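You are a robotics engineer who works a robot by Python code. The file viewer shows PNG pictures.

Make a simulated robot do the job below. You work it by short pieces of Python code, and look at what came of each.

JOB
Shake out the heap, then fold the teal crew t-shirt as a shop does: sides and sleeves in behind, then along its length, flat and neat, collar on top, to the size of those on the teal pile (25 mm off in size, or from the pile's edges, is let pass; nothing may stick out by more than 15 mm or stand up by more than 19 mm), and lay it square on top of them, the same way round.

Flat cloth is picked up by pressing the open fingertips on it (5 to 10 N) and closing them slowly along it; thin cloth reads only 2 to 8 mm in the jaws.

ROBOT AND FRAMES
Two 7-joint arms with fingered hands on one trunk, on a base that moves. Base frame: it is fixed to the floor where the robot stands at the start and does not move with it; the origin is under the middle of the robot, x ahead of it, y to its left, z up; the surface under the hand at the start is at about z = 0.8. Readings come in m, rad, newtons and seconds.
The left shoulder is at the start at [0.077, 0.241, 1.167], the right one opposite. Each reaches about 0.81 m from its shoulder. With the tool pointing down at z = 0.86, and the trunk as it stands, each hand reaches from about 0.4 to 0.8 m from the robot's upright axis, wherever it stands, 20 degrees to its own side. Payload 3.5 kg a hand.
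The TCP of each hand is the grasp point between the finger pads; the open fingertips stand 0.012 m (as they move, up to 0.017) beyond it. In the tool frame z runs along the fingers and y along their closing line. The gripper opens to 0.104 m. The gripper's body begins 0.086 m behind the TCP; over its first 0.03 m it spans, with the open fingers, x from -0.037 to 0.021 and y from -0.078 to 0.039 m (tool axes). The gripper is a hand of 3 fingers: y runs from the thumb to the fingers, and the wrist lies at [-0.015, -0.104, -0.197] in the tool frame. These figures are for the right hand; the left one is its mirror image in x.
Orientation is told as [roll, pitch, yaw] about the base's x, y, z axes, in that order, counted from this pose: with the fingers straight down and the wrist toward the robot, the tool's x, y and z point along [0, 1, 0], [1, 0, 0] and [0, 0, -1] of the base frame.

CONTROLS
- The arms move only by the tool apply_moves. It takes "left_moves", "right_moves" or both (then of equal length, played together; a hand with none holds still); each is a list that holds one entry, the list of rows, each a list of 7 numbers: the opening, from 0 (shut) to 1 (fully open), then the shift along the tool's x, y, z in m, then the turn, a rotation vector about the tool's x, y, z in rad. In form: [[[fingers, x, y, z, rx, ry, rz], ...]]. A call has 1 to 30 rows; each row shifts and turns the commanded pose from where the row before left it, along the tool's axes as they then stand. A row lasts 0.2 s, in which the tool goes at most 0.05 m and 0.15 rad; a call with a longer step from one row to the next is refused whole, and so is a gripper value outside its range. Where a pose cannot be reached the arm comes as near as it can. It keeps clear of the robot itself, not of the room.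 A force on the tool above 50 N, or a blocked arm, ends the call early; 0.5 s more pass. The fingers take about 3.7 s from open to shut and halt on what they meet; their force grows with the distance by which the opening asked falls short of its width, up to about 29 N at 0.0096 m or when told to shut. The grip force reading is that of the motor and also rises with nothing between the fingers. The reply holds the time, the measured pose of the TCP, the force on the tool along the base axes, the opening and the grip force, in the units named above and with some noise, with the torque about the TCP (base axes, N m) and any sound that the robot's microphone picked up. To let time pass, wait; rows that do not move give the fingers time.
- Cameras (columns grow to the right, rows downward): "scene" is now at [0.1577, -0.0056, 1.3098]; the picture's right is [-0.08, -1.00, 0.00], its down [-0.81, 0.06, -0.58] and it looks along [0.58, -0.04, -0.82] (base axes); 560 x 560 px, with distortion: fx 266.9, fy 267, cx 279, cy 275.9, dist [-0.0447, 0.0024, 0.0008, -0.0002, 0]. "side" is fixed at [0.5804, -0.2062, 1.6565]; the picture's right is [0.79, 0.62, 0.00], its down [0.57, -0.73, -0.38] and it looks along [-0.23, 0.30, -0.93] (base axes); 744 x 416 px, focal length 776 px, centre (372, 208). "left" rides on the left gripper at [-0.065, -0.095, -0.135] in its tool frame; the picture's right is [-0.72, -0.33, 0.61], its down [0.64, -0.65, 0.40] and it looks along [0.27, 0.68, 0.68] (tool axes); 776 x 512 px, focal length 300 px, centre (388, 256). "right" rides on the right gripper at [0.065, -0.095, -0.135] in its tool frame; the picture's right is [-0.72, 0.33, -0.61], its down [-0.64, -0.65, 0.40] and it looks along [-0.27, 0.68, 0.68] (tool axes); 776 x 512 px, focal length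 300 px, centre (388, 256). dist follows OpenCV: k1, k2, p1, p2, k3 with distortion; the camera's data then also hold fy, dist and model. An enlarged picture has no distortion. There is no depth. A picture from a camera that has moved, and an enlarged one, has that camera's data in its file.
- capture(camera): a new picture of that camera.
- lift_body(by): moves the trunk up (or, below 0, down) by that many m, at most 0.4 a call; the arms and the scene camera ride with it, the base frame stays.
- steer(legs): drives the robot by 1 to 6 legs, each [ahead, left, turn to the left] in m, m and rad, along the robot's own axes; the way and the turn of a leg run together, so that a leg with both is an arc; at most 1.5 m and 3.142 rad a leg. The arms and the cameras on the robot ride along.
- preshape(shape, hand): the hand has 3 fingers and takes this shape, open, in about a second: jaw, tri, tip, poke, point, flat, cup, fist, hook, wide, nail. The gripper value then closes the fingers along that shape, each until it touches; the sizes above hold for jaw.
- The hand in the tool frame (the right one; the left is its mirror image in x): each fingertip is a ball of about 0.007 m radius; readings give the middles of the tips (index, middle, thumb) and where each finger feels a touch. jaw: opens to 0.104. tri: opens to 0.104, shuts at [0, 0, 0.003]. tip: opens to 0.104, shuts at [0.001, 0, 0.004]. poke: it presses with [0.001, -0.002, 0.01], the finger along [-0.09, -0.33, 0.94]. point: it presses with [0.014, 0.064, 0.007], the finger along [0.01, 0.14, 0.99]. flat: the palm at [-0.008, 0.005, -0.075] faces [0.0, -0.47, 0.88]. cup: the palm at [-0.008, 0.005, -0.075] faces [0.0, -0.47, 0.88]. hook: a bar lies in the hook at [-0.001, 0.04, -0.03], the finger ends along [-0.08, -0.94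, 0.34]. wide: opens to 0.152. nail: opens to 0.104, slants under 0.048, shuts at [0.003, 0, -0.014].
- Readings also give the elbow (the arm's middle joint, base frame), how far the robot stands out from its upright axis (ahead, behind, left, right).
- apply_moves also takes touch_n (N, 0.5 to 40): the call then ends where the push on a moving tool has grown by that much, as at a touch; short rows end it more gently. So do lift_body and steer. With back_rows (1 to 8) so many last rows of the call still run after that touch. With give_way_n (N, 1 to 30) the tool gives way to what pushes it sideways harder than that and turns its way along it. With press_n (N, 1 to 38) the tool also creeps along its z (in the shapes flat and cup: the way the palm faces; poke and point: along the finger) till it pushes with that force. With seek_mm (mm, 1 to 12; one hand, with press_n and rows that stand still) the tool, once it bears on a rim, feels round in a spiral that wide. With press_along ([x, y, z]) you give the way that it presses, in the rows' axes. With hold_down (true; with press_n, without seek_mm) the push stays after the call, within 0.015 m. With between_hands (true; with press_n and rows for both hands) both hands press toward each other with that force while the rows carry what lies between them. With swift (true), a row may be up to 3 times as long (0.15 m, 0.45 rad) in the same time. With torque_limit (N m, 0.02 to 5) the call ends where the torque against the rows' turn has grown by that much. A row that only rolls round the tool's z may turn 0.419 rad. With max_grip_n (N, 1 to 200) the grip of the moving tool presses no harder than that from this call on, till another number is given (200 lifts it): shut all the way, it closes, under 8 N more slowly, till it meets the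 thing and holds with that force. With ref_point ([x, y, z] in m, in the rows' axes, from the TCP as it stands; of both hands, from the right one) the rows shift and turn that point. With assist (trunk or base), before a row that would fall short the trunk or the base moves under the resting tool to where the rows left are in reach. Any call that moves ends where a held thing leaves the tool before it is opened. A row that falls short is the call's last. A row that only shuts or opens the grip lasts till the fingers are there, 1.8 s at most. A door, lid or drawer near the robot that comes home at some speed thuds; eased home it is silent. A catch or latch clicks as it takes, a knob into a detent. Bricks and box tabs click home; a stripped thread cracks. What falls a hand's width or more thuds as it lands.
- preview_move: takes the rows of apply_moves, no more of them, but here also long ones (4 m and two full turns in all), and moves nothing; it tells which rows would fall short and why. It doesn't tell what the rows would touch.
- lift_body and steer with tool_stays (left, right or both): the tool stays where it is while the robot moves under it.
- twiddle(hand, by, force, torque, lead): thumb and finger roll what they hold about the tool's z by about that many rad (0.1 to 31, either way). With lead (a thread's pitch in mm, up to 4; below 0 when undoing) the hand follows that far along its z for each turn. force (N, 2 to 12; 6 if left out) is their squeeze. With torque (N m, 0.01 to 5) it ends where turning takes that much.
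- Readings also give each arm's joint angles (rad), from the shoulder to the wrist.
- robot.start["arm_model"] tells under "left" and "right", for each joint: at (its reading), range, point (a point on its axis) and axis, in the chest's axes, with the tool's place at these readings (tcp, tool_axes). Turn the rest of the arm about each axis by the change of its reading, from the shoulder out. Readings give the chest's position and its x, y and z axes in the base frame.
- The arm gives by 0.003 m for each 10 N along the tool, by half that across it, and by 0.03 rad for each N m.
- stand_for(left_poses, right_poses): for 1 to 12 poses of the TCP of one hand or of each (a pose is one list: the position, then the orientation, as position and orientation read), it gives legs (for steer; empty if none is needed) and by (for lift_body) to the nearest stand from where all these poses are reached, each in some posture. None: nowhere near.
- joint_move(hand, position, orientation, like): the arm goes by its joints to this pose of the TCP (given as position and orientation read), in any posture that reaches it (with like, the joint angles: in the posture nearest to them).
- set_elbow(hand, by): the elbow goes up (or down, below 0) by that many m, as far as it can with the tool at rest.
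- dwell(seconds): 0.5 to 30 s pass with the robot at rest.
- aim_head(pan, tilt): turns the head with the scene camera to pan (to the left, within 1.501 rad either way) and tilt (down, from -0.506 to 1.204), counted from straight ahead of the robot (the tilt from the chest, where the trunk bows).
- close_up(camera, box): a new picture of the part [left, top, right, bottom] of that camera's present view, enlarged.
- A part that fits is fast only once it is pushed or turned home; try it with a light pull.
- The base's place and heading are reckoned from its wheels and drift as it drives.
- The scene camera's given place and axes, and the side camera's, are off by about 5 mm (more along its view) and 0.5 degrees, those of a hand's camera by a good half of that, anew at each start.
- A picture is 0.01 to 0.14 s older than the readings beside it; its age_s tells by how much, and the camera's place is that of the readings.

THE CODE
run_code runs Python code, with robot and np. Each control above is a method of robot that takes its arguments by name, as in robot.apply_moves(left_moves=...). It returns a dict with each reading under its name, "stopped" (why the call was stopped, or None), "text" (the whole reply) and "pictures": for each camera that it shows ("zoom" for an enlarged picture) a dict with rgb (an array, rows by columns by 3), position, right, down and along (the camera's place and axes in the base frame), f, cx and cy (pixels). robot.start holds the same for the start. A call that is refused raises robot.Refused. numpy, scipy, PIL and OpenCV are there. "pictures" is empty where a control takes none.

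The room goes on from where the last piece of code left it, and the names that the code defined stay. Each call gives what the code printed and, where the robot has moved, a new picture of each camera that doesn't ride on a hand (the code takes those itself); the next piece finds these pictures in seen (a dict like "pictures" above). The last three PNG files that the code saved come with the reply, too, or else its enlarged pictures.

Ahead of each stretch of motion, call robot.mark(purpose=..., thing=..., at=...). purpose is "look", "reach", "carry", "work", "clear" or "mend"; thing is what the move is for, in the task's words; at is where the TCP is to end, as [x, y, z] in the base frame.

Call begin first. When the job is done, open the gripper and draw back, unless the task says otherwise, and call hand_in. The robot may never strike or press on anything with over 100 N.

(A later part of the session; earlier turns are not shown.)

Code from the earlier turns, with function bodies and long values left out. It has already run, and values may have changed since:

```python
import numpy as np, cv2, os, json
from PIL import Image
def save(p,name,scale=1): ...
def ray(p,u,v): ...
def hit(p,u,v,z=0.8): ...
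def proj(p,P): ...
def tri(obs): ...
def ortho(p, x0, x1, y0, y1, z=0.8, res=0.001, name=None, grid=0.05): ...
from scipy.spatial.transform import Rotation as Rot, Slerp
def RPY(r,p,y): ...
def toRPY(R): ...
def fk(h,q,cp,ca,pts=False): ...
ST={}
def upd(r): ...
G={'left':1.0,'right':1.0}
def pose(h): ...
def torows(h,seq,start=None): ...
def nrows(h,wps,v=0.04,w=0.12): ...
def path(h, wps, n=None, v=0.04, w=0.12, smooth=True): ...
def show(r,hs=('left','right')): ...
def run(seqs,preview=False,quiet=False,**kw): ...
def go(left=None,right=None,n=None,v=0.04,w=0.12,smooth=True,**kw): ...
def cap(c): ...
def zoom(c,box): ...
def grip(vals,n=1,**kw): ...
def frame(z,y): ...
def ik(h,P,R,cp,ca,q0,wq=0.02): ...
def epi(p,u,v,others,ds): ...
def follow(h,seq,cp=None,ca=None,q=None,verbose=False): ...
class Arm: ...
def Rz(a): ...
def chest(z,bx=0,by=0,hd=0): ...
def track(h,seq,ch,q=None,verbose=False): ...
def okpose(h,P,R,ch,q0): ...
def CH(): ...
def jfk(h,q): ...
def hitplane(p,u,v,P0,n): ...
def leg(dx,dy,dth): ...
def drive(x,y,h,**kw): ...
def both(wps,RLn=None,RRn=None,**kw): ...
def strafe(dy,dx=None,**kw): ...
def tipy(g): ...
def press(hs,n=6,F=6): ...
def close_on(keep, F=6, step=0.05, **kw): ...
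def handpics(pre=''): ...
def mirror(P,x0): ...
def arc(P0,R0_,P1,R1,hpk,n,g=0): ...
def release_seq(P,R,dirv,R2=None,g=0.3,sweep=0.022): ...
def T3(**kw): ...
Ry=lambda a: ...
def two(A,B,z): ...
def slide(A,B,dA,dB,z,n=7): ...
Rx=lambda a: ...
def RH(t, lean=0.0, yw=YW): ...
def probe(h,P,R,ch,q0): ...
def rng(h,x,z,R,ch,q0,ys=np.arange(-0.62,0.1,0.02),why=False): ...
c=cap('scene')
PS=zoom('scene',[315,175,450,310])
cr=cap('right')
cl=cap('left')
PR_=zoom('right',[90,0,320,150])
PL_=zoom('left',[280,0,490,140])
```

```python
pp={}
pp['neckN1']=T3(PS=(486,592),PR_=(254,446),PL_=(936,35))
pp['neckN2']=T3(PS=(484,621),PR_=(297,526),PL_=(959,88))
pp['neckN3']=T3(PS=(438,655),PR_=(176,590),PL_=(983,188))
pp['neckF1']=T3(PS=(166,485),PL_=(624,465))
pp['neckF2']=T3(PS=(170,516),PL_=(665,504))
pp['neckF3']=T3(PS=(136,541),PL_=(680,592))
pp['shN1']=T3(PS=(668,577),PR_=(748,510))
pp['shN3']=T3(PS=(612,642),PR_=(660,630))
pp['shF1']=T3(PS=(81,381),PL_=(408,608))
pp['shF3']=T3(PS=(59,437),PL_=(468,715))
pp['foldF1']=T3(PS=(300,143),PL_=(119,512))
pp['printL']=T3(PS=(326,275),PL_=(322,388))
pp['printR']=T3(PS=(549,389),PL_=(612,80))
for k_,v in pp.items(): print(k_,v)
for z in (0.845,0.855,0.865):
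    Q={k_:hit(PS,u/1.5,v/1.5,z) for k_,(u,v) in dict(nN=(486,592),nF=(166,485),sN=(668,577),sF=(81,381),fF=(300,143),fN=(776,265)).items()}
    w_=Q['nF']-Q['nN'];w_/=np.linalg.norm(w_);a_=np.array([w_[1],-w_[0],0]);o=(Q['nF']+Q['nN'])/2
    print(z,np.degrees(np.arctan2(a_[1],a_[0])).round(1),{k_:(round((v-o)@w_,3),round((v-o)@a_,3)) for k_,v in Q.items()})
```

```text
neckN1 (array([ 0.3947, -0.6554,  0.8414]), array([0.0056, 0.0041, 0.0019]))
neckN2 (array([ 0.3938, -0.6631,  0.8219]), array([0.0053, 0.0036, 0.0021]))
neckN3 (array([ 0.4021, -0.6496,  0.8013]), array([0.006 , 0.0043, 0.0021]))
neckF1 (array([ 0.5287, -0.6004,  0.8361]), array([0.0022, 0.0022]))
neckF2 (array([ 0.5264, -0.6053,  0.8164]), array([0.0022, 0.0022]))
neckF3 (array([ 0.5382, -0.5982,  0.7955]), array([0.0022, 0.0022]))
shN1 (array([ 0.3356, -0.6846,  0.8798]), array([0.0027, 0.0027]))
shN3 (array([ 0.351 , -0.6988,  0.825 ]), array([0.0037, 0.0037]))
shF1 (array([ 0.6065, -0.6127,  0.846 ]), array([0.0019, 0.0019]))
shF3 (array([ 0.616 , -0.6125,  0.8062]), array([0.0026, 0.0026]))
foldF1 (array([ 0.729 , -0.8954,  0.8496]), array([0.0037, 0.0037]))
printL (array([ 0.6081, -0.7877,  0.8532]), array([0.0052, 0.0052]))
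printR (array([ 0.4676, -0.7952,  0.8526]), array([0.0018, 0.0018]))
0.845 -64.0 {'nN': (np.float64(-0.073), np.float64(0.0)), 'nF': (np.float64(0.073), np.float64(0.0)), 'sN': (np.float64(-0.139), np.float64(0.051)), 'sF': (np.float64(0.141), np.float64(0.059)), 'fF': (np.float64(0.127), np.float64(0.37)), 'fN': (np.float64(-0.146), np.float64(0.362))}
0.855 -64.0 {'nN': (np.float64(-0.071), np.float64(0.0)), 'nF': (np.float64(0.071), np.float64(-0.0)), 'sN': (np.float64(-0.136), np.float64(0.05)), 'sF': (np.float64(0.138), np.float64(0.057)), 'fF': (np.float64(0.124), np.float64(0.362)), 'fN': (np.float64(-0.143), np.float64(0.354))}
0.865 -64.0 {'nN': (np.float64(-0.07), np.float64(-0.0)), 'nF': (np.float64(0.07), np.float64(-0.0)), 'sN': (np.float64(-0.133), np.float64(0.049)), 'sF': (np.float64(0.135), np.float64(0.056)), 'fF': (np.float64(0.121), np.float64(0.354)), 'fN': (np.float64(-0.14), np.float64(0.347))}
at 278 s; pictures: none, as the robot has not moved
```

```python
from scipy.optimize import least_squares
cams=[PS,PR_,PL_]
# (instance, point, cam, u, v)
OB=[(0,'nN',0,486,592),(0,'nN',1,254,446),(0,'nN',2,936,35),(1,'nN',0,484,621),(1,'nN',1,297,526),(1,'nN',2,959,88),(2,'nN',0,438,655),(2,'nN',1,176,590),(2,'nN',2,983,188),
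(0,'nF',0,166,485),(0,'nF',2,624,465),(1,'nF',0,170,516),(1,'nF',2,665,504),(2,'nF',0,136,541),(2,'nF',2,680,592),
(0,'sN',0,668,577),(0,'sN',1,748,510),(1,'sN',0,661,604),(1,'sN',1,754,567),(2,'sN',0,612,642),(2,'sN',1,660,630),
(0,'sF',0,81,381),(0,'sF',2,407,608),(1,'sF',2,451,645),(2,'sF',0,59,437),(2,'sF',2,468,714),
(0,'fF',0,300,143),(0,'fF',2,119,512),(1,'fF',2,148,545),(2,'fF',2,184,580),(0,'fN',0,776,265)]
names=['nN','nF','sN','sF','fF','fN']
def camadj(p,d):
    q=dict(p);Rr=Rot.from_rotvec(d[3:]).as_matrix();q['position']=np.array(p['position'])+d[:3]
    for k_ in('right','down','along'): q[k_]=Rr@np.array(p[k_])
    return q
def unpack(x):
    M=x[:18].reshape(6,3);inst=x[18:27].reshape(3,3);dz=x[27];cd=x[28:].reshape(3,6);return M,inst,dz,cd
def W(M,inst,dz,i,n): 
    return Rz(inst[i,2])@M[names.index(n)]+[inst[i,0],inst[i,1],0.8+dz*(2-i)]
def res(x):
    M,inst,dz,cd=unpack(x);C=[camadj(c_,d_) for c_,d_ in zip(cams,cd)];r=[]
    for i,n,c_,u,v in OB: r+=list((proj(C[c_],W(M,inst,dz,i,n))*1.5-[u,v])/3)
    r+=list((cd/np.array([[.005]*3+[.009]*3,[.003]*3+[.005]*3,[.003]*3+[.005]*3])).ravel())
    r+=[M[0,0]/1e-4,M[1,0]/1e-4,(M[0,1]+M[1,1])/1e-4,(M[0,2]-M[1,2])/.003,(M[2,2]-M[3,2])/.005,(M[4,2]-M[5,2])/.003,(M[4,2]-0.012)/.005,(M[3,2]-0.012)/.005,(M[0,2]-0.005)/.005]
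    return np.array(r)
x0=np.r_[np.array([[0,-.073,.004],[0,.073,.004],[.04,-.14,.012],[.04,.14,.012],[.35,.135,.012],[.35,-.135,.012]]).ravel(),[0.46,-0.63,-1.15]*3,0.02,np.zeros(18)]
sol=least_squares(res,x0);M,inst,dz,cd=unpack(sol.x)
print(sol.cost);print(dict(zip(names,M.round(4).tolist())));print(inst.round(3),dz);print(cd.round(4))
cov=np.linalg.inv(sol.jac.T@sol.jac);print(np.sqrt(np.diag(cov))[:18].reshape(6,3).round(4))
for n in names: print(n,W(M,inst,dz,0,n).round(3))
PSa=camadj(PS,cd[0])
for u,v in [(222,235),(150,300),(752,325),(728,405),(700,500),(540,203),(420,166),(660,228)]:
    X=hit(PSa,u/1.5,v/1.5,0.8+2*dz+0.013);print((u,v),(Rz(-inst[0,2])@(X-[inst[0,0],inst[0,1],0]))[:2].round(3))
```

```text
5.884645450847432
{'nN': [0.0, -0.0735, 0.0026], 'nF': [-0.0, 0.0735, 0.0025], 'sN': [0.0472, -0.1388, 0.0064], 'sF': [0.0453, 0.1373, 0.0117], 'fF': [0.3491, 0.1261, 0.0157], 'fN': [0.3418, -0.1424, 0.0157]}
[[ 0.462 -0.622 -1.123]
 [ 0.461 -0.629 -1.107]
 [ 0.471 -0.618 -1.147]] 0.019698549747515188
[[ 0.0032  0.0013 -0.0016 -0.0021 -0.0032  0.0047]
 [-0.0011 -0.0009 -0.0004  0.0001  0.0002 -0.0011]
 [-0.0001  0.0004  0.0006  0.0014  0.0033  0.0005]]
[[0.0001 0.0006 0.0025]
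 [0.0001 0.0006 0.0026]
 [0.0041 0.0015 0.0041]
 [0.0029 0.0014 0.0026]
 [0.0072 0.0054 0.0032]
 [0.01   0.0056 0.0044]]
nN [ 0.396 -0.654  0.842]
nF [ 0.529 -0.59   0.842]
sN [ 0.358 -0.725  0.846]
sF [ 0.606 -0.603  0.851]
fF [ 0.727 -0.882  0.855]
fN [ 0.482 -0.992  0.855]
(222, 235) [0.22  0.128]
(150, 300) [0.134 0.137]
(752, 325) [ 0.275 -0.14 ]
(728, 405) [ 0.19  -0.141]
(700, 500) [ 0.103 -0.141]
(540, 203) [ 0.352 -0.016]
(420, 166) [0.362 0.056]
(660, 228) [ 0.358 -0.081]
at 278 s; pictures: none, as the robot has not moved
```

```python
c=cap('scene'); ortho(c,0.25,0.75,-0.42,0.42,z=0.808,name='a_o2.png')
s=cap('side'); ortho(s,0.25,0.75,-0.42,0.42,z=0.808,name='a_o3.png')
A=(0.372,0.122);B=(0.364,0.022); zt=0.8155
S,Rs,g=two(A,B,zt); print(S,toRPY(Rs),g)
sq=path('left',[(S+[0.04,-0.04,0.085],Rs,g),(S+[0,0,0.03],Rs,g)],v=0.04)+[(S+[0,0,0.012],Rs,g),(S+[0,0,0.003],Rs,g),(S,Rs,g)]+slide(A,B,(0.034,0.0),(0.036,0.0),zt,n=6)
track('left',sq,CH(),verbose=True)
r=run({'left':sq},preview=True)
```

```text
[0.368  0.072  0.8155] [ 0.      0.     -1.6506] 0.8299950926141888
[ 0.55 -0.14  0.92] [ 1.12  0.82 -0.76  1.74  1.31 -1.29 -0.18] 0.0 wrist(chest) [0.43 0.3  0.05] elbow [ 0.23  0.45 -0.08]
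[ 0.53 -0.11  0.92] [ 1.04  0.94 -0.74  1.88  1.36 -1.26 -0.18] 0.0 wrist(chest) [0.4  0.32 0.04] elbow [ 0.2   0.47 -0.08]
[ 0.5  -0.08  0.92] [ 0.96  1.06 -0.71  2.01  1.41 -1.21 -0.19] 0.0 wrist(chest) [0.37 0.33 0.03] elbow [ 0.17  0.49 -0.08]
[ 0.48 -0.05  0.91] [ 0.86  1.19 -0.67  2.12  1.48 -1.13 -0.21] 0.0 wrist(chest) [0.34 0.34 0.02] elbow [ 0.13  0.51 -0.07]
[ 0.45 -0.02  0.91] [ 0.76  1.35 -0.64  2.23  1.55 -1.01 -0.26] 0.0 wrist(chest) [0.3  0.36 0.01] elbow [ 0.09  0.53 -0.04]
[0.43 0.   0.9 ] [ 0.65  1.54 -0.64  2.32  1.64 -0.84 -0.35] 0.0 wrist(chest) [ 0.27  0.37 -0.  ] elbow [ 0.05  0.54 -0.01]
[0.41 0.03 0.89] [ 0.58  1.72 -0.72  2.4   1.73 -0.65 -0.49] 0.0 wrist(chest) [ 0.25  0.38 -0.02] elbow [0.02 0.54 0.03]
[0.39 0.05 0.87] [ 0.53  1.82 -0.85  2.45  1.72 -0.48 -0.57] 0.0 wrist(chest) [ 0.22  0.39 -0.04] elbow [0.01 0.54 0.06]
[0.37 0.07 0.85] [ 0.48  1.86 -0.99  2.46  1.66 -0.35 -0.63] 0.002 wrist(chest) [ 0.2   0.39 -0.08] elbow [0.   0.54 0.06]
[0.37 0.07 0.83] [ 0.45  1.81 -1.    2.44  1.55 -0.33 -0.56] 0.0 wrist(chest) [ 0.2   0.39 -0.09] elbow [0.01 0.54 0.05]
[0.37 0.07 0.82] [ 0.44  1.79 -1.01  2.42  1.5  -0.32 -0.54] 0.0 wrist(chest) [ 0.2   0.39 -0.1 ] elbow [0.02 0.54 0.04]
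[0.37 0.07 0.82] [ 0.43  1.78 -1.02  2.42  1.49 -0.32 -0.54] 0.0 wrist(chest) [ 0.2   0.39 -0.1 ] elbow [0.02 0.54 0.04]
[0.37 0.07 0.82] [ 0.44  1.78 -1.01  2.4   1.52 -0.33 -0.56] 0.0 wrist(chest) [ 0.21  0.39 -0.1 ] elbow [0.02 0.54 0.04]
[0.38 0.07 0.82] [ 0.44  1.77 -1.    2.38  1.56 -0.34 -0.6 ] 0.0 wrist(chest) [ 0.21  0.4  -0.1 ] elbow [0.02 0.54 0.04]
[0.39 0.07 0.82] [ 0.45  1.76 -0.99  2.36  1.61 -0.35 -0.64] 0.0 wrist(chest) [ 0.22  0.4  -0.1 ] elbow [0.02 0.54 0.04]
[0.39 0.07 0.82] [ 0.46  1.75 -0.98  2.34  1.65 -0.37 -0.67] 0.0 wrist(chest) [ 0.22  0.4  -0.1 ] elbow [0.02 0.54 0.03]
[0.4  0.07 0.82] [ 0.47  1.74 -0.98  2.32  1.69 -0.38 -0.7 ] 0.0 wrist(chest) [ 0.23  0.41 -0.1 ] elbow [0.02 0.54 0.03]
[0.4  0.07 0.82] [ 0.47  1.74 -0.98  2.31  1.71 -0.39 -0.72] 0.0 wrist(chest) [ 0.23  0.41 -0.1 ] elbow [0.02 0.54 0.03]
preview 18 rows: every row is in reach
left fingertips at the last pose, as now bent (base frame): [[0.395, 0.042, 0.812], [0.412, 0.041, 0.812], [0.405, 0.103, 0.813]]
at 278 s; pictures: scene, side, a_o2.png, a_o3.png
```

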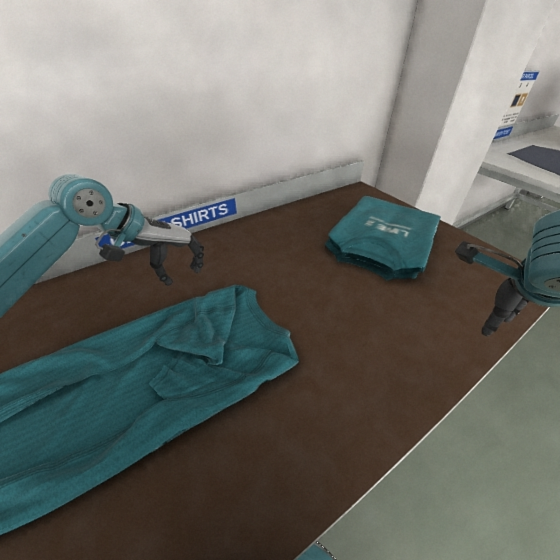

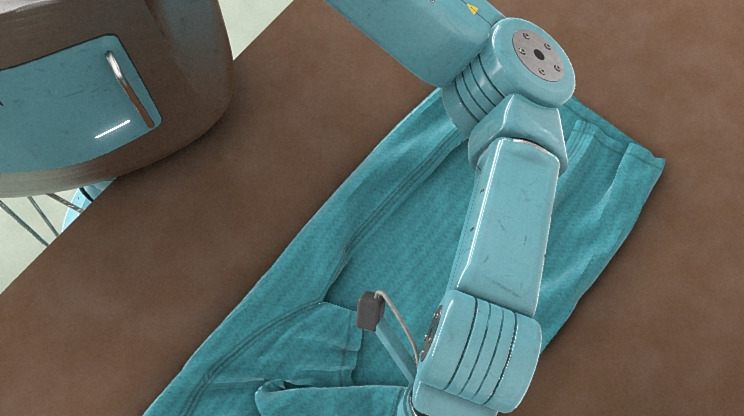

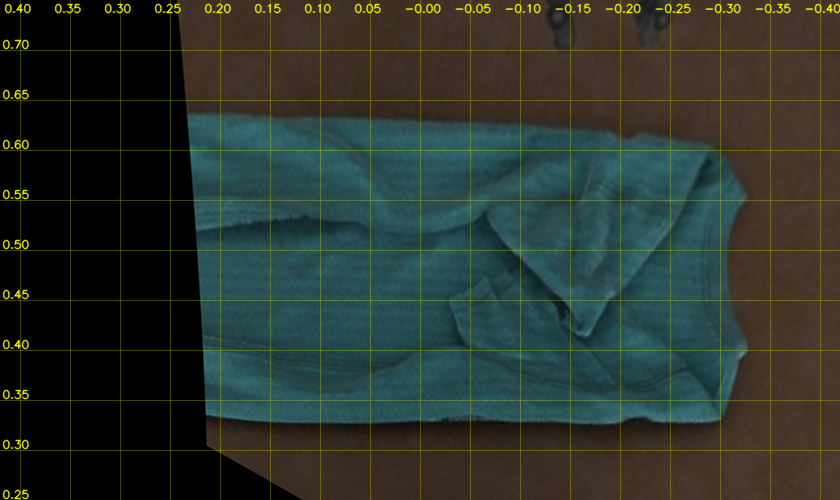

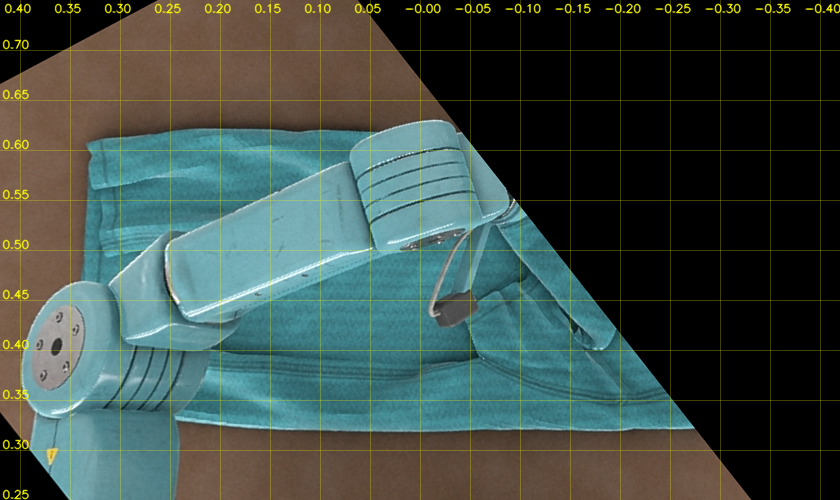

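```python
A=(0.385,0.122);B=(0.382,0.026); zt=0.8155
S,Rs,g=two(A,B,zt)
sq=path('left',[(S+[0.04,-0.04,0.08],Rs,g),(S+[0,0,0.03],Rs,g)],v=0.04)+[(S+[0,0,0.012],Rs,g),(S+[0,0,0.003],Rs,g),(S,Rs,g)]+slide(A,B,(0.036,0.0),(0.038,0.0),zt,n=6)
r=run({'left':sq},preview=True)
if 'every row' in r['text']:
    robot.mark(purpose='work',thing='near side of the teal t-shirt (bring it to width)',at=[float(x) for x in sq[-1][0]])
    run({'left':sq})
    c=cap('scene'); ortho(c,0.25,0.75,-0.42,0.42,z=0.808,name='a_o2.png')
    s=cap('side'); ortho(s,0.25,0.75,-0.42,0.42,z=0.808,name='a_o3.png')
    l=cap('left'); save(l,'a_l.png')
```

```text
preview 18 rows: every row is in reach
left fingertips at the last pose, as now bent (base frame): [[0.414, 0.044, 0.812], [0.431, 0.043, 0.812], [0.421, 0.105, 0.813]]
t 282.2 stopped: None
left [0.4205, 0.0731, 0.816] [-0.002, -0.002, -1.588] F [-0.7, 0.0, 0.6] w 0.0829 gf 0.2 q [0.405, 1.738, -0.892, 2.258, 1.77, -0.387, -0.74]
  > left joints allow a turn about the tool's z of: [3.316, 0.0]
  > stops so far: 2
at 282 s; pictures: scene, side, a_o2.png, a_o3.png, a_l.png
```

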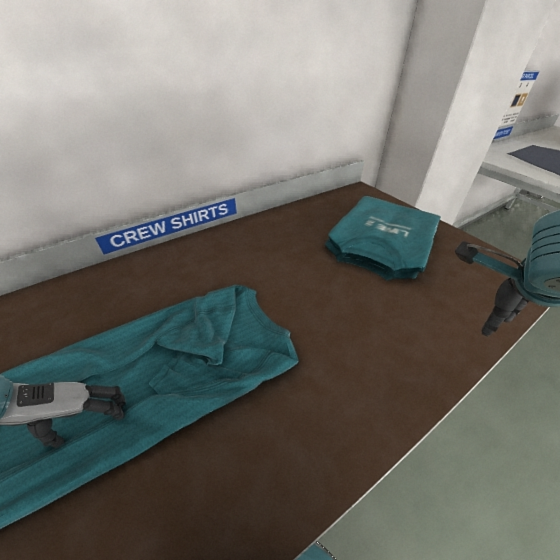

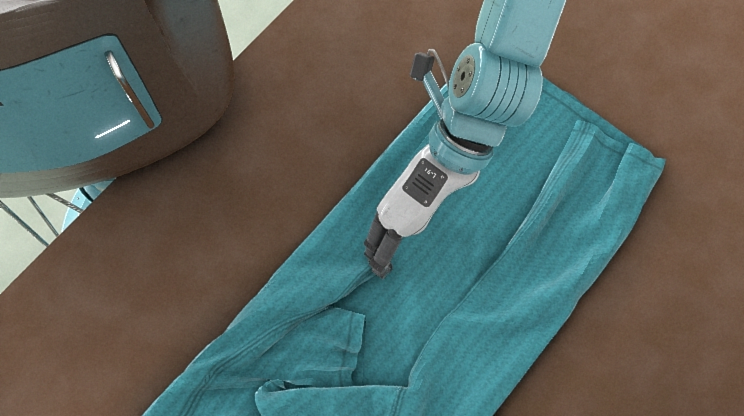

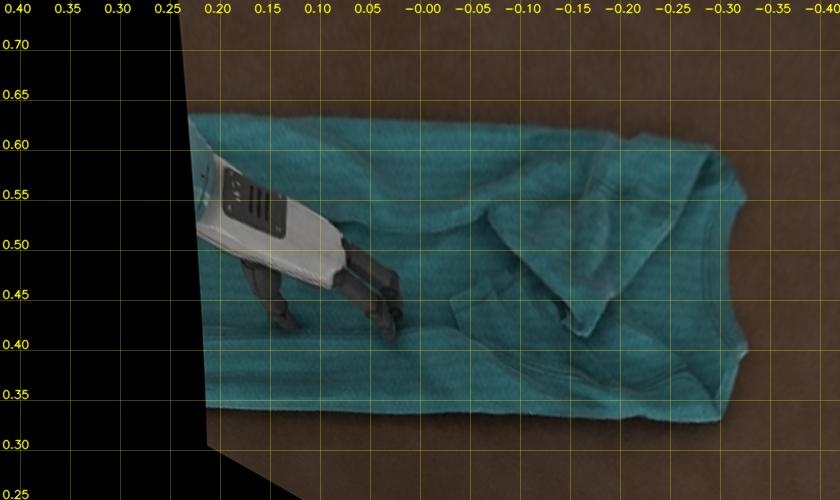

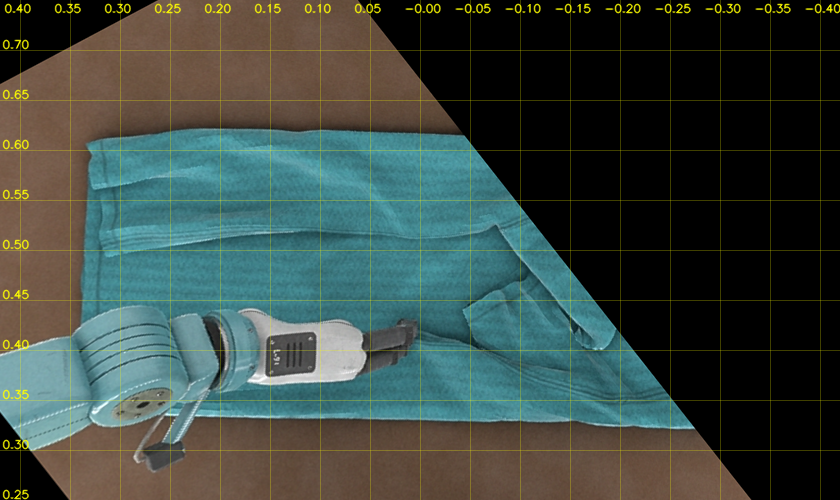

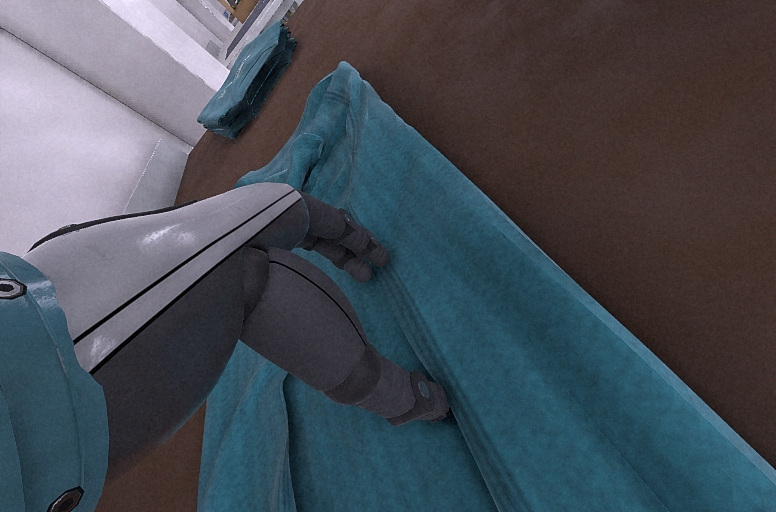

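```python
zs=zoom('scene',[195,265,315,385]); save(zs,'a_zs.png',1.5)
for nm,(u,v) in dict(nearC=(682,74),farC=(419,251),nearNeck=(570,127),farNeck=(445,213)).items(): print(nm,hit(cl,u,v,0.81).round(3))
```

```text
nearC [ 0.329 -0.302  0.81 ]
farC [ 0.596 -0.299  0.81 ]
nearNeck [ 0.408 -0.325  0.81 ]
farNeck [ 0.551 -0.325  0.81 ]
at 282 s; pictures: a_zs.png
```

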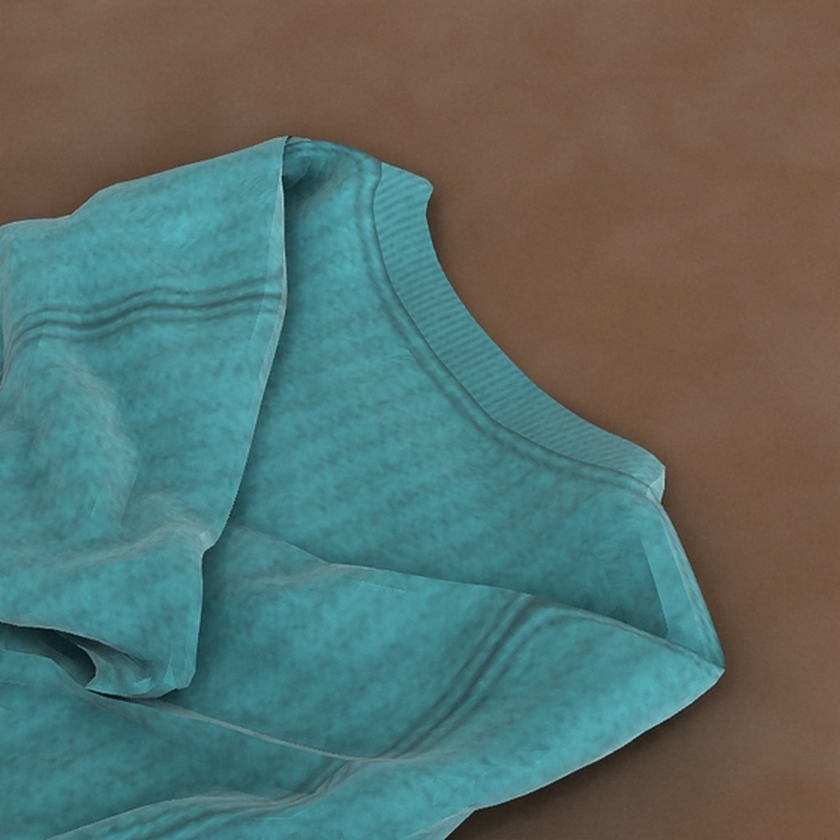

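```python
YW=-1.61
g0=0.4; ty=RH(0,0,YW)[:,1]
TL=np.array([0.573,-0.277,0.82])+ty*tipy(g0); TR=np.array([0.354,-0.279,0.82])+ty*tipy(g0)
P,R=pose('left')
wl=[(P+[0.003,0,0.035],R,G['left']),([0.50,-0.08,0.90],RH(0,0,YW),0.6),([TL[0],TL[1],0.91],RH(0,0,YW),g0)]
wr=[([0.27,-0.41,0.94],RH(0,0,-1.55),g0),([TR[0],TR[1],0.91],RH(0,0,YW),g0)]
sl=path('left',wl,n=15); sr=path('right',wr,n=15)
print(TL,TR,track('left',sl,CH()),track('right',sr,CH()))
r=run({'left':sl,'right':sr},preview=True)
if 'every row' in r['text']:
    robot.mark(purpose='reach',thing='shoulders of the teal t-shirt',at=[float(x) for x in TL])
    run({'left':sl,'right':sr})
    r=upd(robot.lift_body(by=-0.06)); show(r); print(ST['chest position'])
    l=cap('left'); save(l,'a_l.png'); r_=cap('right'); save(r_,'a_r.png')
```

```text
[ 0.5719 -0.3048  0.82  ] [ 0.3529 -0.3068  0.82  ] (array([ 1.4009,  0.2807, -0.9361,  0.9696,  1.3045, -1.2222, -0.5379]), np.float64(0.00020872715690394992), np.float64(0.682137479071279)) (array([ 2.061 , -0.0496, -2.0417,  1.6321, -1.5885,  1.6446, -0.5131]), np.float64(0.0002813205571375681), np.float64(0.35181855754921165))
preview 15 rows: every row is in reach
left fingertips at the last pose, as now bent (base frame): [[0.566, -0.351, 0.905], [0.583, -0.352, 0.905], [0.576, -0.254, 0.906]]
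right fingertips at the last pose, as now bent (base frame): [[0.358, -0.335, 0.907], [0.341, -0.334, 0.907], [0.354, -0.277, 0.908]]
t 285.8 stopped: None
left [0.5734, -0.3031, 0.9093] [0.004, 0.009, -1.606] F [0.1, 0.9, -0.1] w 0.0396 gf 0.0 q [1.377, 0.262, -0.867, 0.967, 1.239, -1.258, -0.546]
right [0.3529, -0.3062, 0.9108] [-0.002, 0.0, -1.609] F [-0.6, 0.5, -0.1] w 0.0392 gf 0.1 q [1.946, -0.002, -1.915, 1.628, -1.707, 1.784, -0.527]
  > left joints allow a turn about the tool's z of: [0.349, -1.222]
  > right joints allow a turn about the tool's z of: [4.014, -2.094]
  > stops so far: 2
t 287.1 stopped: None
left [0.5735, -0.3032, 0.8507] [0.009, 0.002, -1.604] F [0.1, 0.9, 0.0] w 0.04 gf 0.0 q [1.286, 0.227, -0.611, 1.152, 1.012, -1.41, -0.513]
right [0.3524, -0.3061, 0.8518] [0.002, 0.0, -1.609] F [0.0, 0.4, 0.4] w 0.0392 gf 0.2 q [1.974, 0.017, -1.861, 1.714, -1.724, 1.85, -0.456]
  > stops so far: 2
[0.0415, -0.0648, 1.0921]
at 287 s; pictures: scene, side, a_l.png, a_r.png
```

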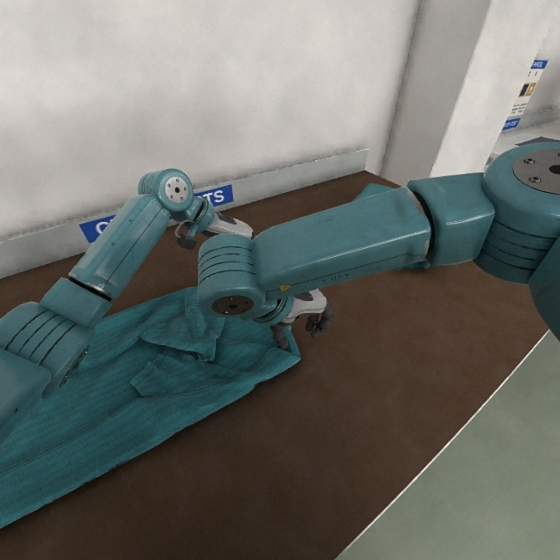

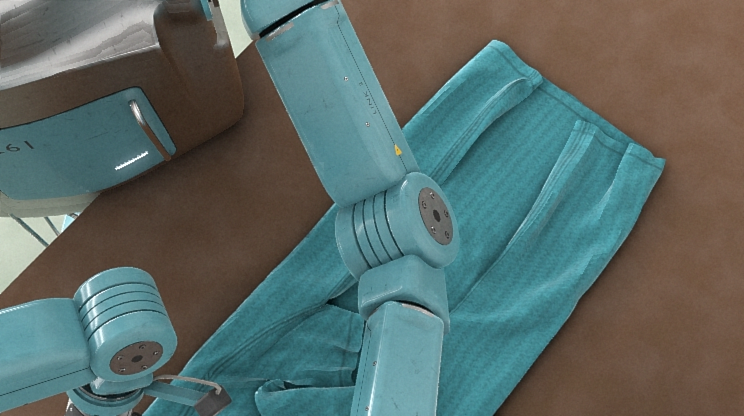

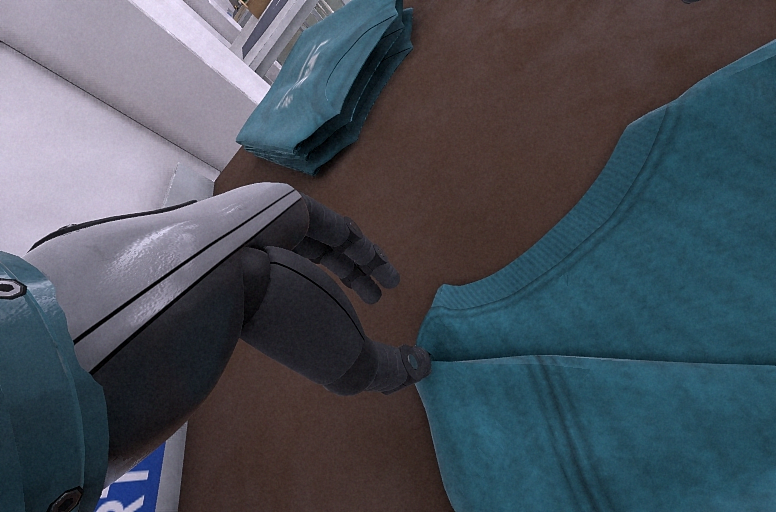

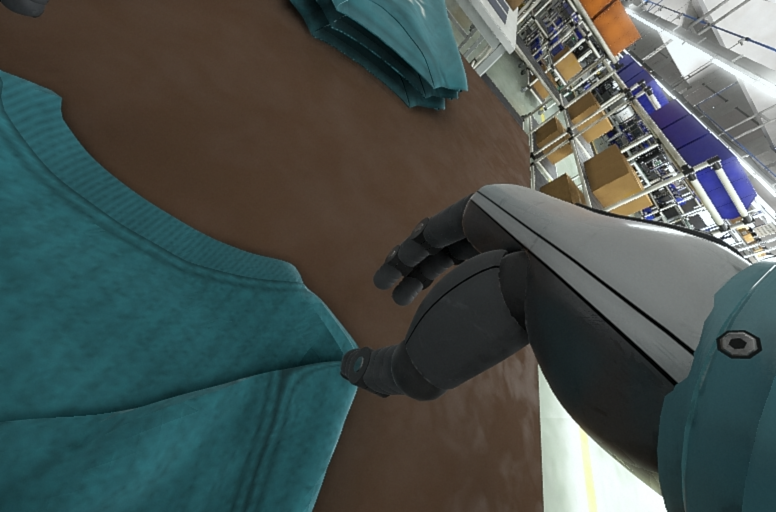

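```python
def landing(h,p,name,z=0.81,P=None):
    P0,R=pose(h);P=P0 if P is None else P;im=p['rgb'].copy()
    for t in ST[h+'_fingertips']:
        X=P+R@np.array(t);X[2]=z;u,v=proj(p,X);cv2.circle(im,(int(u),int(v)),9,(255,255,0),1,cv2.LINE_AA)
    Image.fromarray(im).save(name)
landing('left',l,'a_l.png');landing('right',r_,'a_r.png')
print(hit(l,414,365,0.81),hit(l,441,286,0.806),hit(r_,366,365,0.81),hit(r_,295,265,0.81))
```

```text
[ 0.5972 -0.2918  0.81  ] [ 0.5531 -0.328   0.806 ] [ 0.3278 -0.2955  0.81  ] [ 0.4043 -0.3256  0.81  ]
at 287 s; pictures: a_l.png, a_r.png
```

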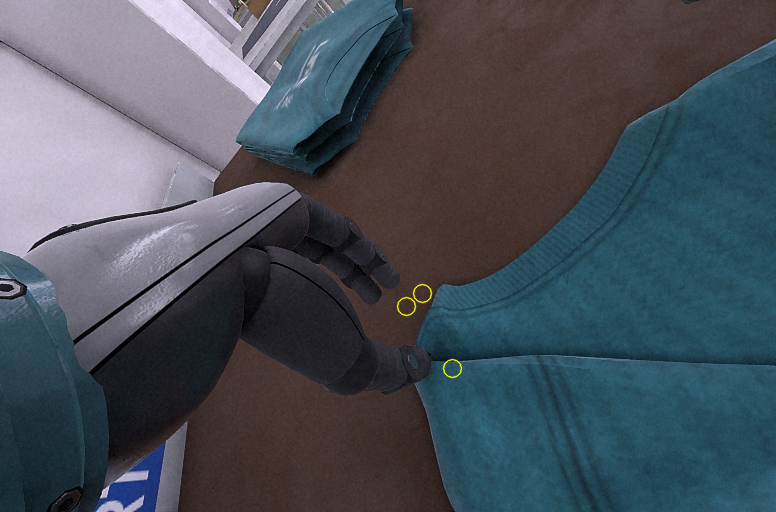

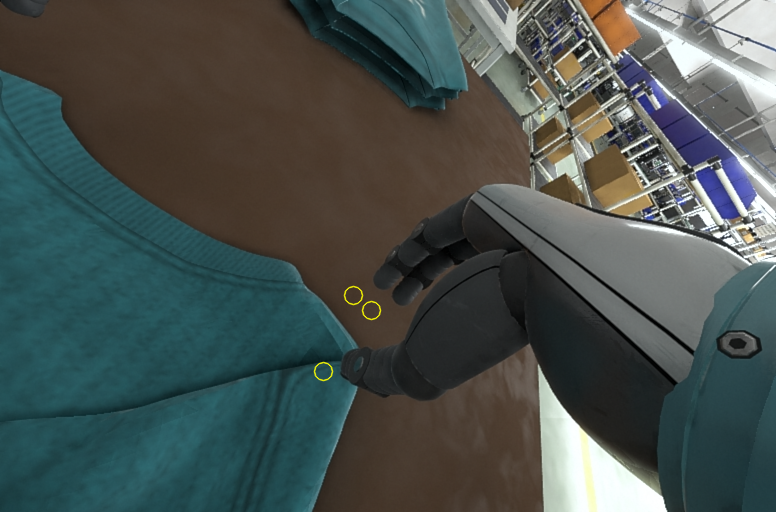

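```python
Rp=RH(-0.08,0,YW)
go(left=[([0.574,-0.3035,0.822],Rp,g0)],right=[([0.3535,-0.3055,0.822],Rp,g0)],v=0.012)
press(['left','right'],n=6,F=6)
robot.mark(purpose='work',thing='shoulders of the teal t-shirt (pinch)',at=[0.574,-0.284,0.815])
close_on({'left':-1,'right':-1})
l=cap('left'); save(l,'a_l.png'); r_=cap('right'); save(r_,'a_r.png')
```

```text
t 288.1 stopped: None
left [0.5741, -0.303, 0.8207] [-0.005, 0.082, -1.611] F [0.5, 0.5, 0.3] w 0.04 gf 0.2 q [1.302, 0.188, -0.654, 1.042, 0.99, -1.405, -0.548]
right [0.3543, -0.3056, 0.8212] [0.0, 0.079, -1.609] F [0.1, 0.2, 0.0] w 0.0392 gf 0.0 q [1.958, 0.037, -1.925, 1.709, -1.719, 1.716, -0.457]
  > left joints allow a turn about the tool's z of: [0.349, -1.047]
  > right joints allow a turn about the tool's z of: [4.014, -2.094]
  > stops so far: 2
t 289.6 stopped: None
left [0.5743, -0.3037, 0.8143] [-0.005, 0.073, -1.611] F [0.4, 0.7, 6.4] w 0.0425 gf 0.1 q [1.29, 0.188, -0.653, 1.033, 0.99, -1.388, -0.56]
right [0.354, -0.3055, 0.8143] [0.003, 0.075, -1.609] F [-0.2, 0.3, 5.3] w 0.0411 gf 0.0 q [1.946, 0.031, -1.936, 1.705, -1.733, 1.709, -0.449]
  > left_mean force: [0.74, 0.6, 3.28]
  > left_touch: [[-0.0092, 0.0294, 0.0121], [0.0084, 0.0263, 0.0124], -]
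  > right_mean force: [-0.02, 0.03, 2.25]
  > right_touch: [[0.0102, 0.0289, 0.012], -, -]
  > left joints allow a turn about the tool's z of: [0.349, -1.047]
  > right joints allow a turn about the tool's z of: [3.84, -2.094]
  > stops so far: 2
t 292.2 stopped: stopped in row 10 (right hand): the held thing left the tool; the commanded pose is now the measured one
left [0.5742, -0.2822, 0.8125] [-0.007, 0.075, -1.609] F [1.1, 0.0, 2.6] w 0.0041 gf 28.8 q [1.243, 0.248, -0.635, 1.138, 1.002, -1.417, -0.539]
right [0.3545, -0.2833, 0.8141] [0.002, 0.08, -1.608] F [-1.2, 1.6, 6.3] w 0.0 gf 0.1 q [1.936, -0.023, -1.92, 1.686, -1.716, 1.724, -0.419]
  > left_mean force: [-0.69, -1.42, 5.1]
  > left_touch: [-, [0.0089, 0.0063, 0.0125], -]
  > right_mean force: [0.09, -2.1, 4.12]
  > left joints allow a turn about the tool's z of: [0.524, -1.047]
  > right joints allow a turn about the tool's z of: [3.84, -2.269]
  > stops so far: 2
  > stopped in row 10 (right hand): the held thing left the tool; the commanded pose is now the measured one
at 292 s; pictures: scene, side, a_l.png, a_r.png
```

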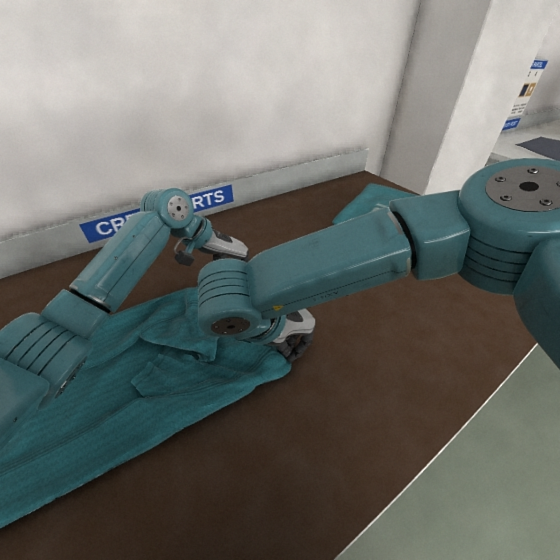

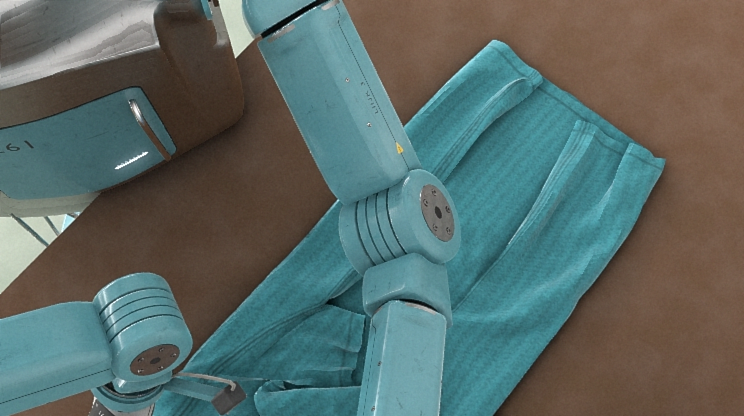

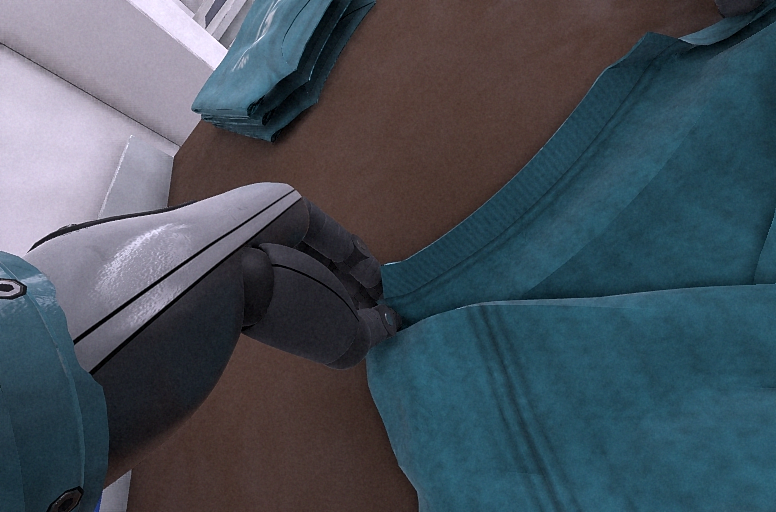

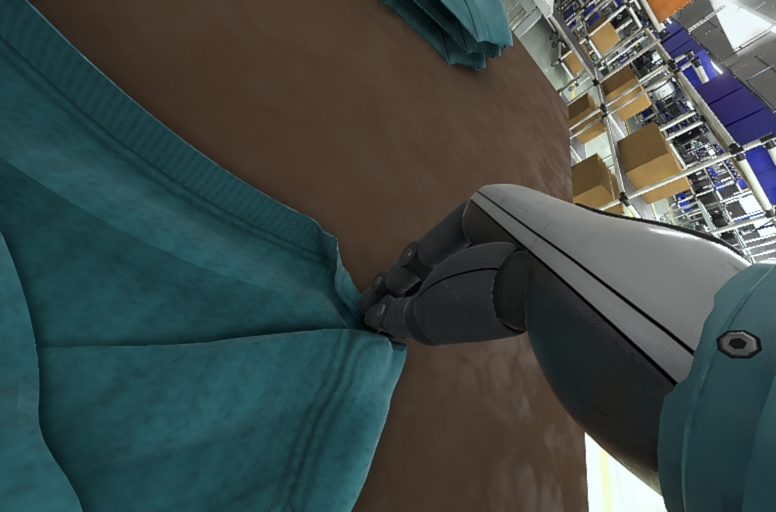

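```python
zr=zoom('right',[270,200,490,400]); save(zr,'a_zr.png',1.3)
zs=zoom('scene',[250,310,330,390]); save(zs,'a_zs.png',1.3)
zl=zoom('left',[300,220,520,400]); save(zl,'a_zl.png',1.3)
```

```text
at 292 s; pictures: a_zr.png, a_zs.png, a_zl.png
```

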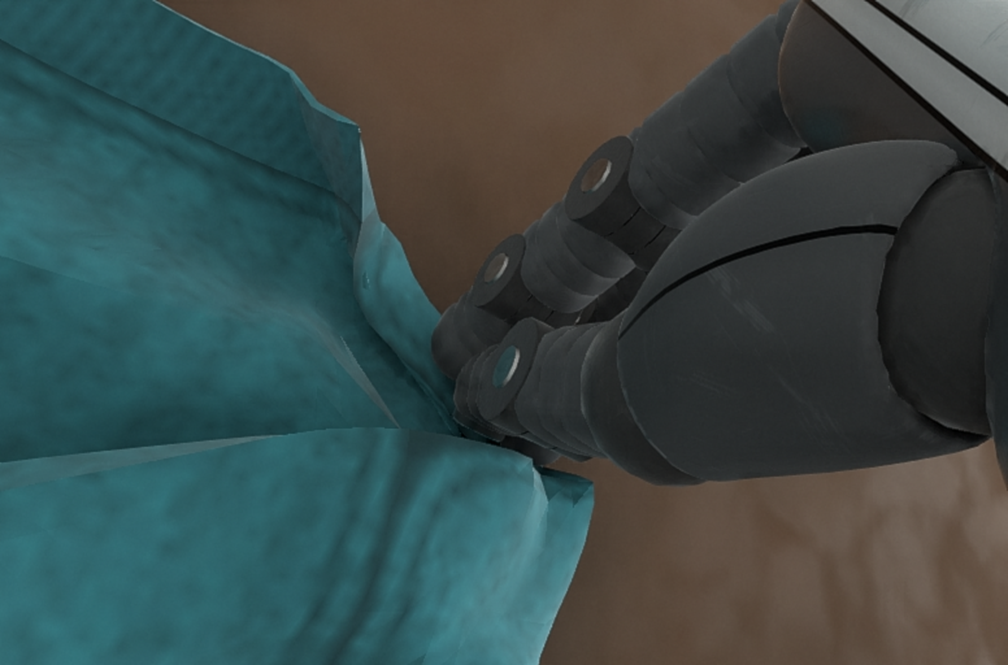

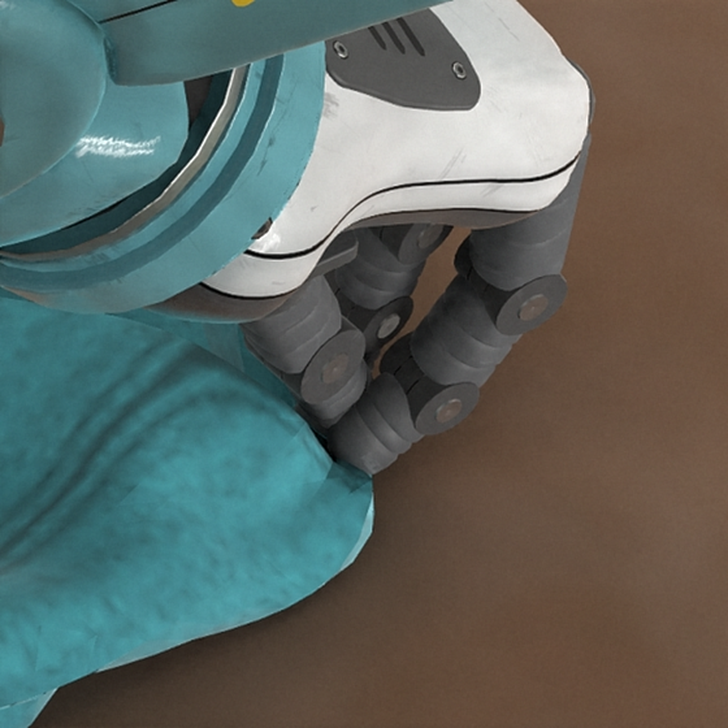

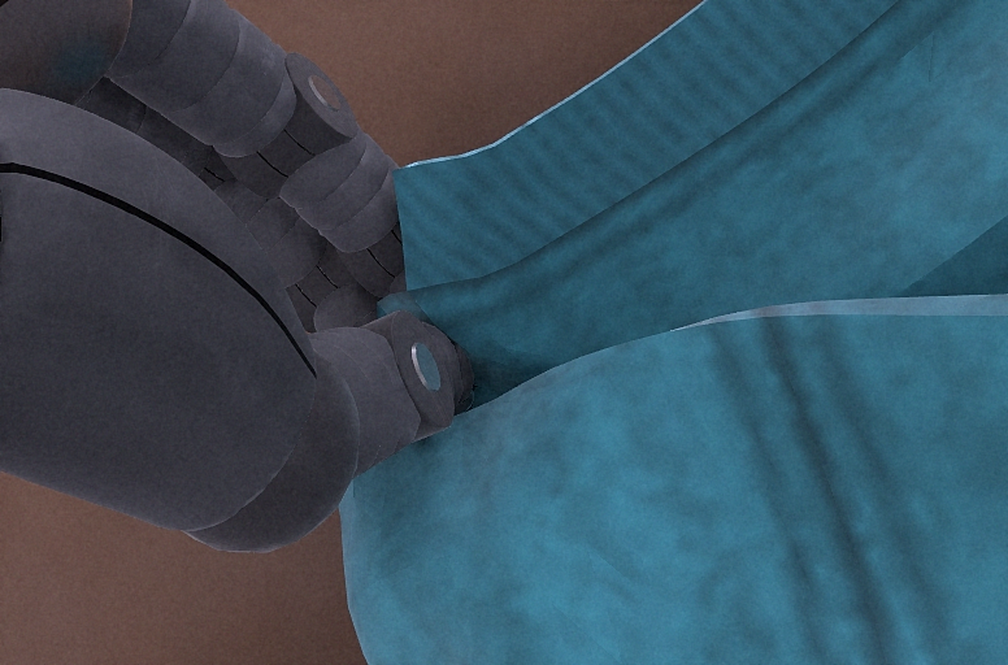

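```python
P,R=pose('right')
robot.mark(purpose='mend',thing='near shoulder of the teal t-shirt (pinch again)',at=[0.356,-0.295,0.85])
sq=[(P+[0,-0.006,0.006],R,0.05),(P+[0,-0.012,0.018],R,0.14),(P+[0,-0.014,0.03],RH(-0.04,0,YW),0.24),(P+[0,-0.014,0.037],RH(0,0,YW),0.33),(P+[0,-0.014,0.038],RH(0,0,YW),0.42),(P+[0,-0.014,0.038],RH(0,0,YW),0.45)]
run({'right':sq})
r_=cap('right'); landing('right',r_,'a_r.png')
zs=zoom('scene',[230,300,330,400]); save(zs,'a_zs.png',1.3)
```

```text
t 294.9 stopped: None
right [0.3549, -0.2986, 0.8501] [-0.002, -0.005, -1.609] F [-0.1, -0.1, -0.4] w 0.0448 gf 0.1 q [2.012, -0.024, -1.901, 1.693, -1.677, 1.808, -0.442]
  > left_touch: [-, [0.008, 0.0061, 0.0126], -]
  > right joints allow a turn about the tool's z of: [3.84, -2.094]
  > stops so far: 2
at 295 s; pictures: scene, side, a_r.png, a_zs.png
```

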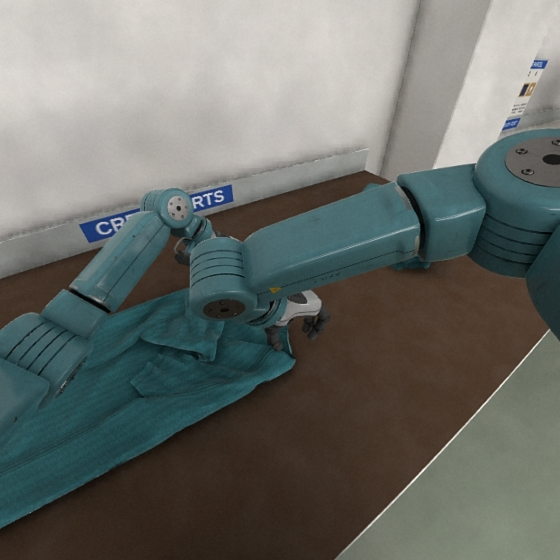

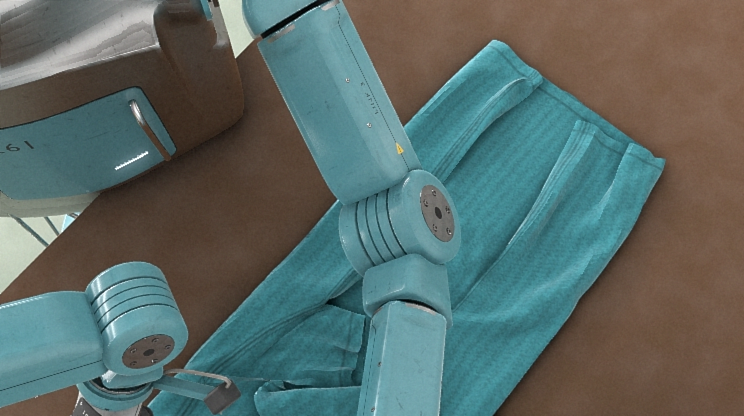

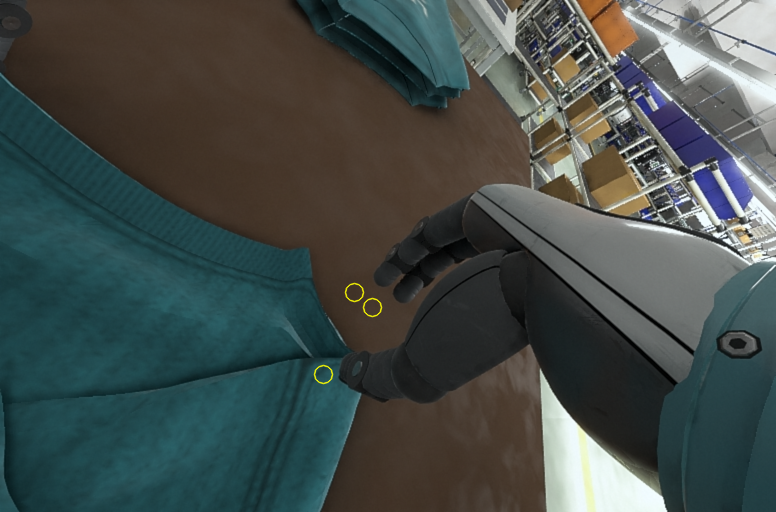

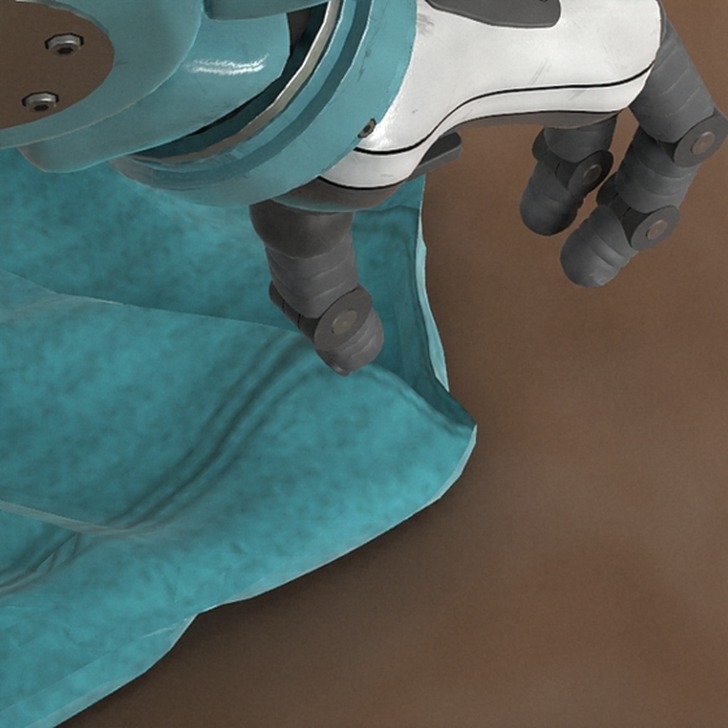

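```python
go(right=[([0.356,-0.3005,0.822],RH(0,0,YW),0.45)],v=0.012)
press(['right'],n=5,F=6)
close_on({'right':-1})
r_=cap('right'); save(r_,'a_r.png')
zr=zoom('right',[270,200,490,400]); save(zr,'a_zr.png',1.3)
```

```text
t 296.0 stopped: None
right [0.3562, -0.3005, 0.8218] [0.003, 0.002, -1.609] F [0.7, 0.1, 0.9] w 0.0451 gf 0.1 q [1.962, -0.031, -1.944, 1.677, -1.726, 1.766, -0.426]
  > left_touch: [-, [0.0087, 0.0064, 0.0114], -]
  > right joints allow a turn about the tool's z of: [3.84, -2.094]
  > stops so far: 2
t 297.2 stopped: None
right [0.3564, -0.3003, 0.8148] [0.003, 0.004, -1.609] F [-0.5, 0.1, 4.9] w 0.0455 gf 0.1 q [1.948, -0.035, -1.955, 1.67, -1.737, 1.756, -0.422]
  > left_mean force: [0.51, 0.85, 3.26]
  > left_touch: [-, [0.0082, 0.0062, 0.0121], -]
  > right_mean force: [0.14, 0.21, 0.87]
  > right joints allow a turn about the tool's z of: [3.84, -2.094]
  > stops so far: 2
t 299.9 stopped: None
right [0.3556, -0.2773, 0.8131] [0.002, 0.0, -1.609] F [-3.1, -1.0, 6.4] w 0.0059 gf 28.7 q [1.934, -0.098, -1.943, 1.642, -1.719, 1.778, -0.389]
  > left_mean force: [0.64, 0.54, 3.46]
  > left_touch: [-, [0.0084, 0.0065, 0.0118], -]
  > right_mean force: [-1.6, -1.05, 4.87]
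  > right joints allow a turn about the tool's z of: [3.665, -2.269]
  > stops so far: 2
at 300 s; pictures: scene, side, a_r.png, a_zr.png
```

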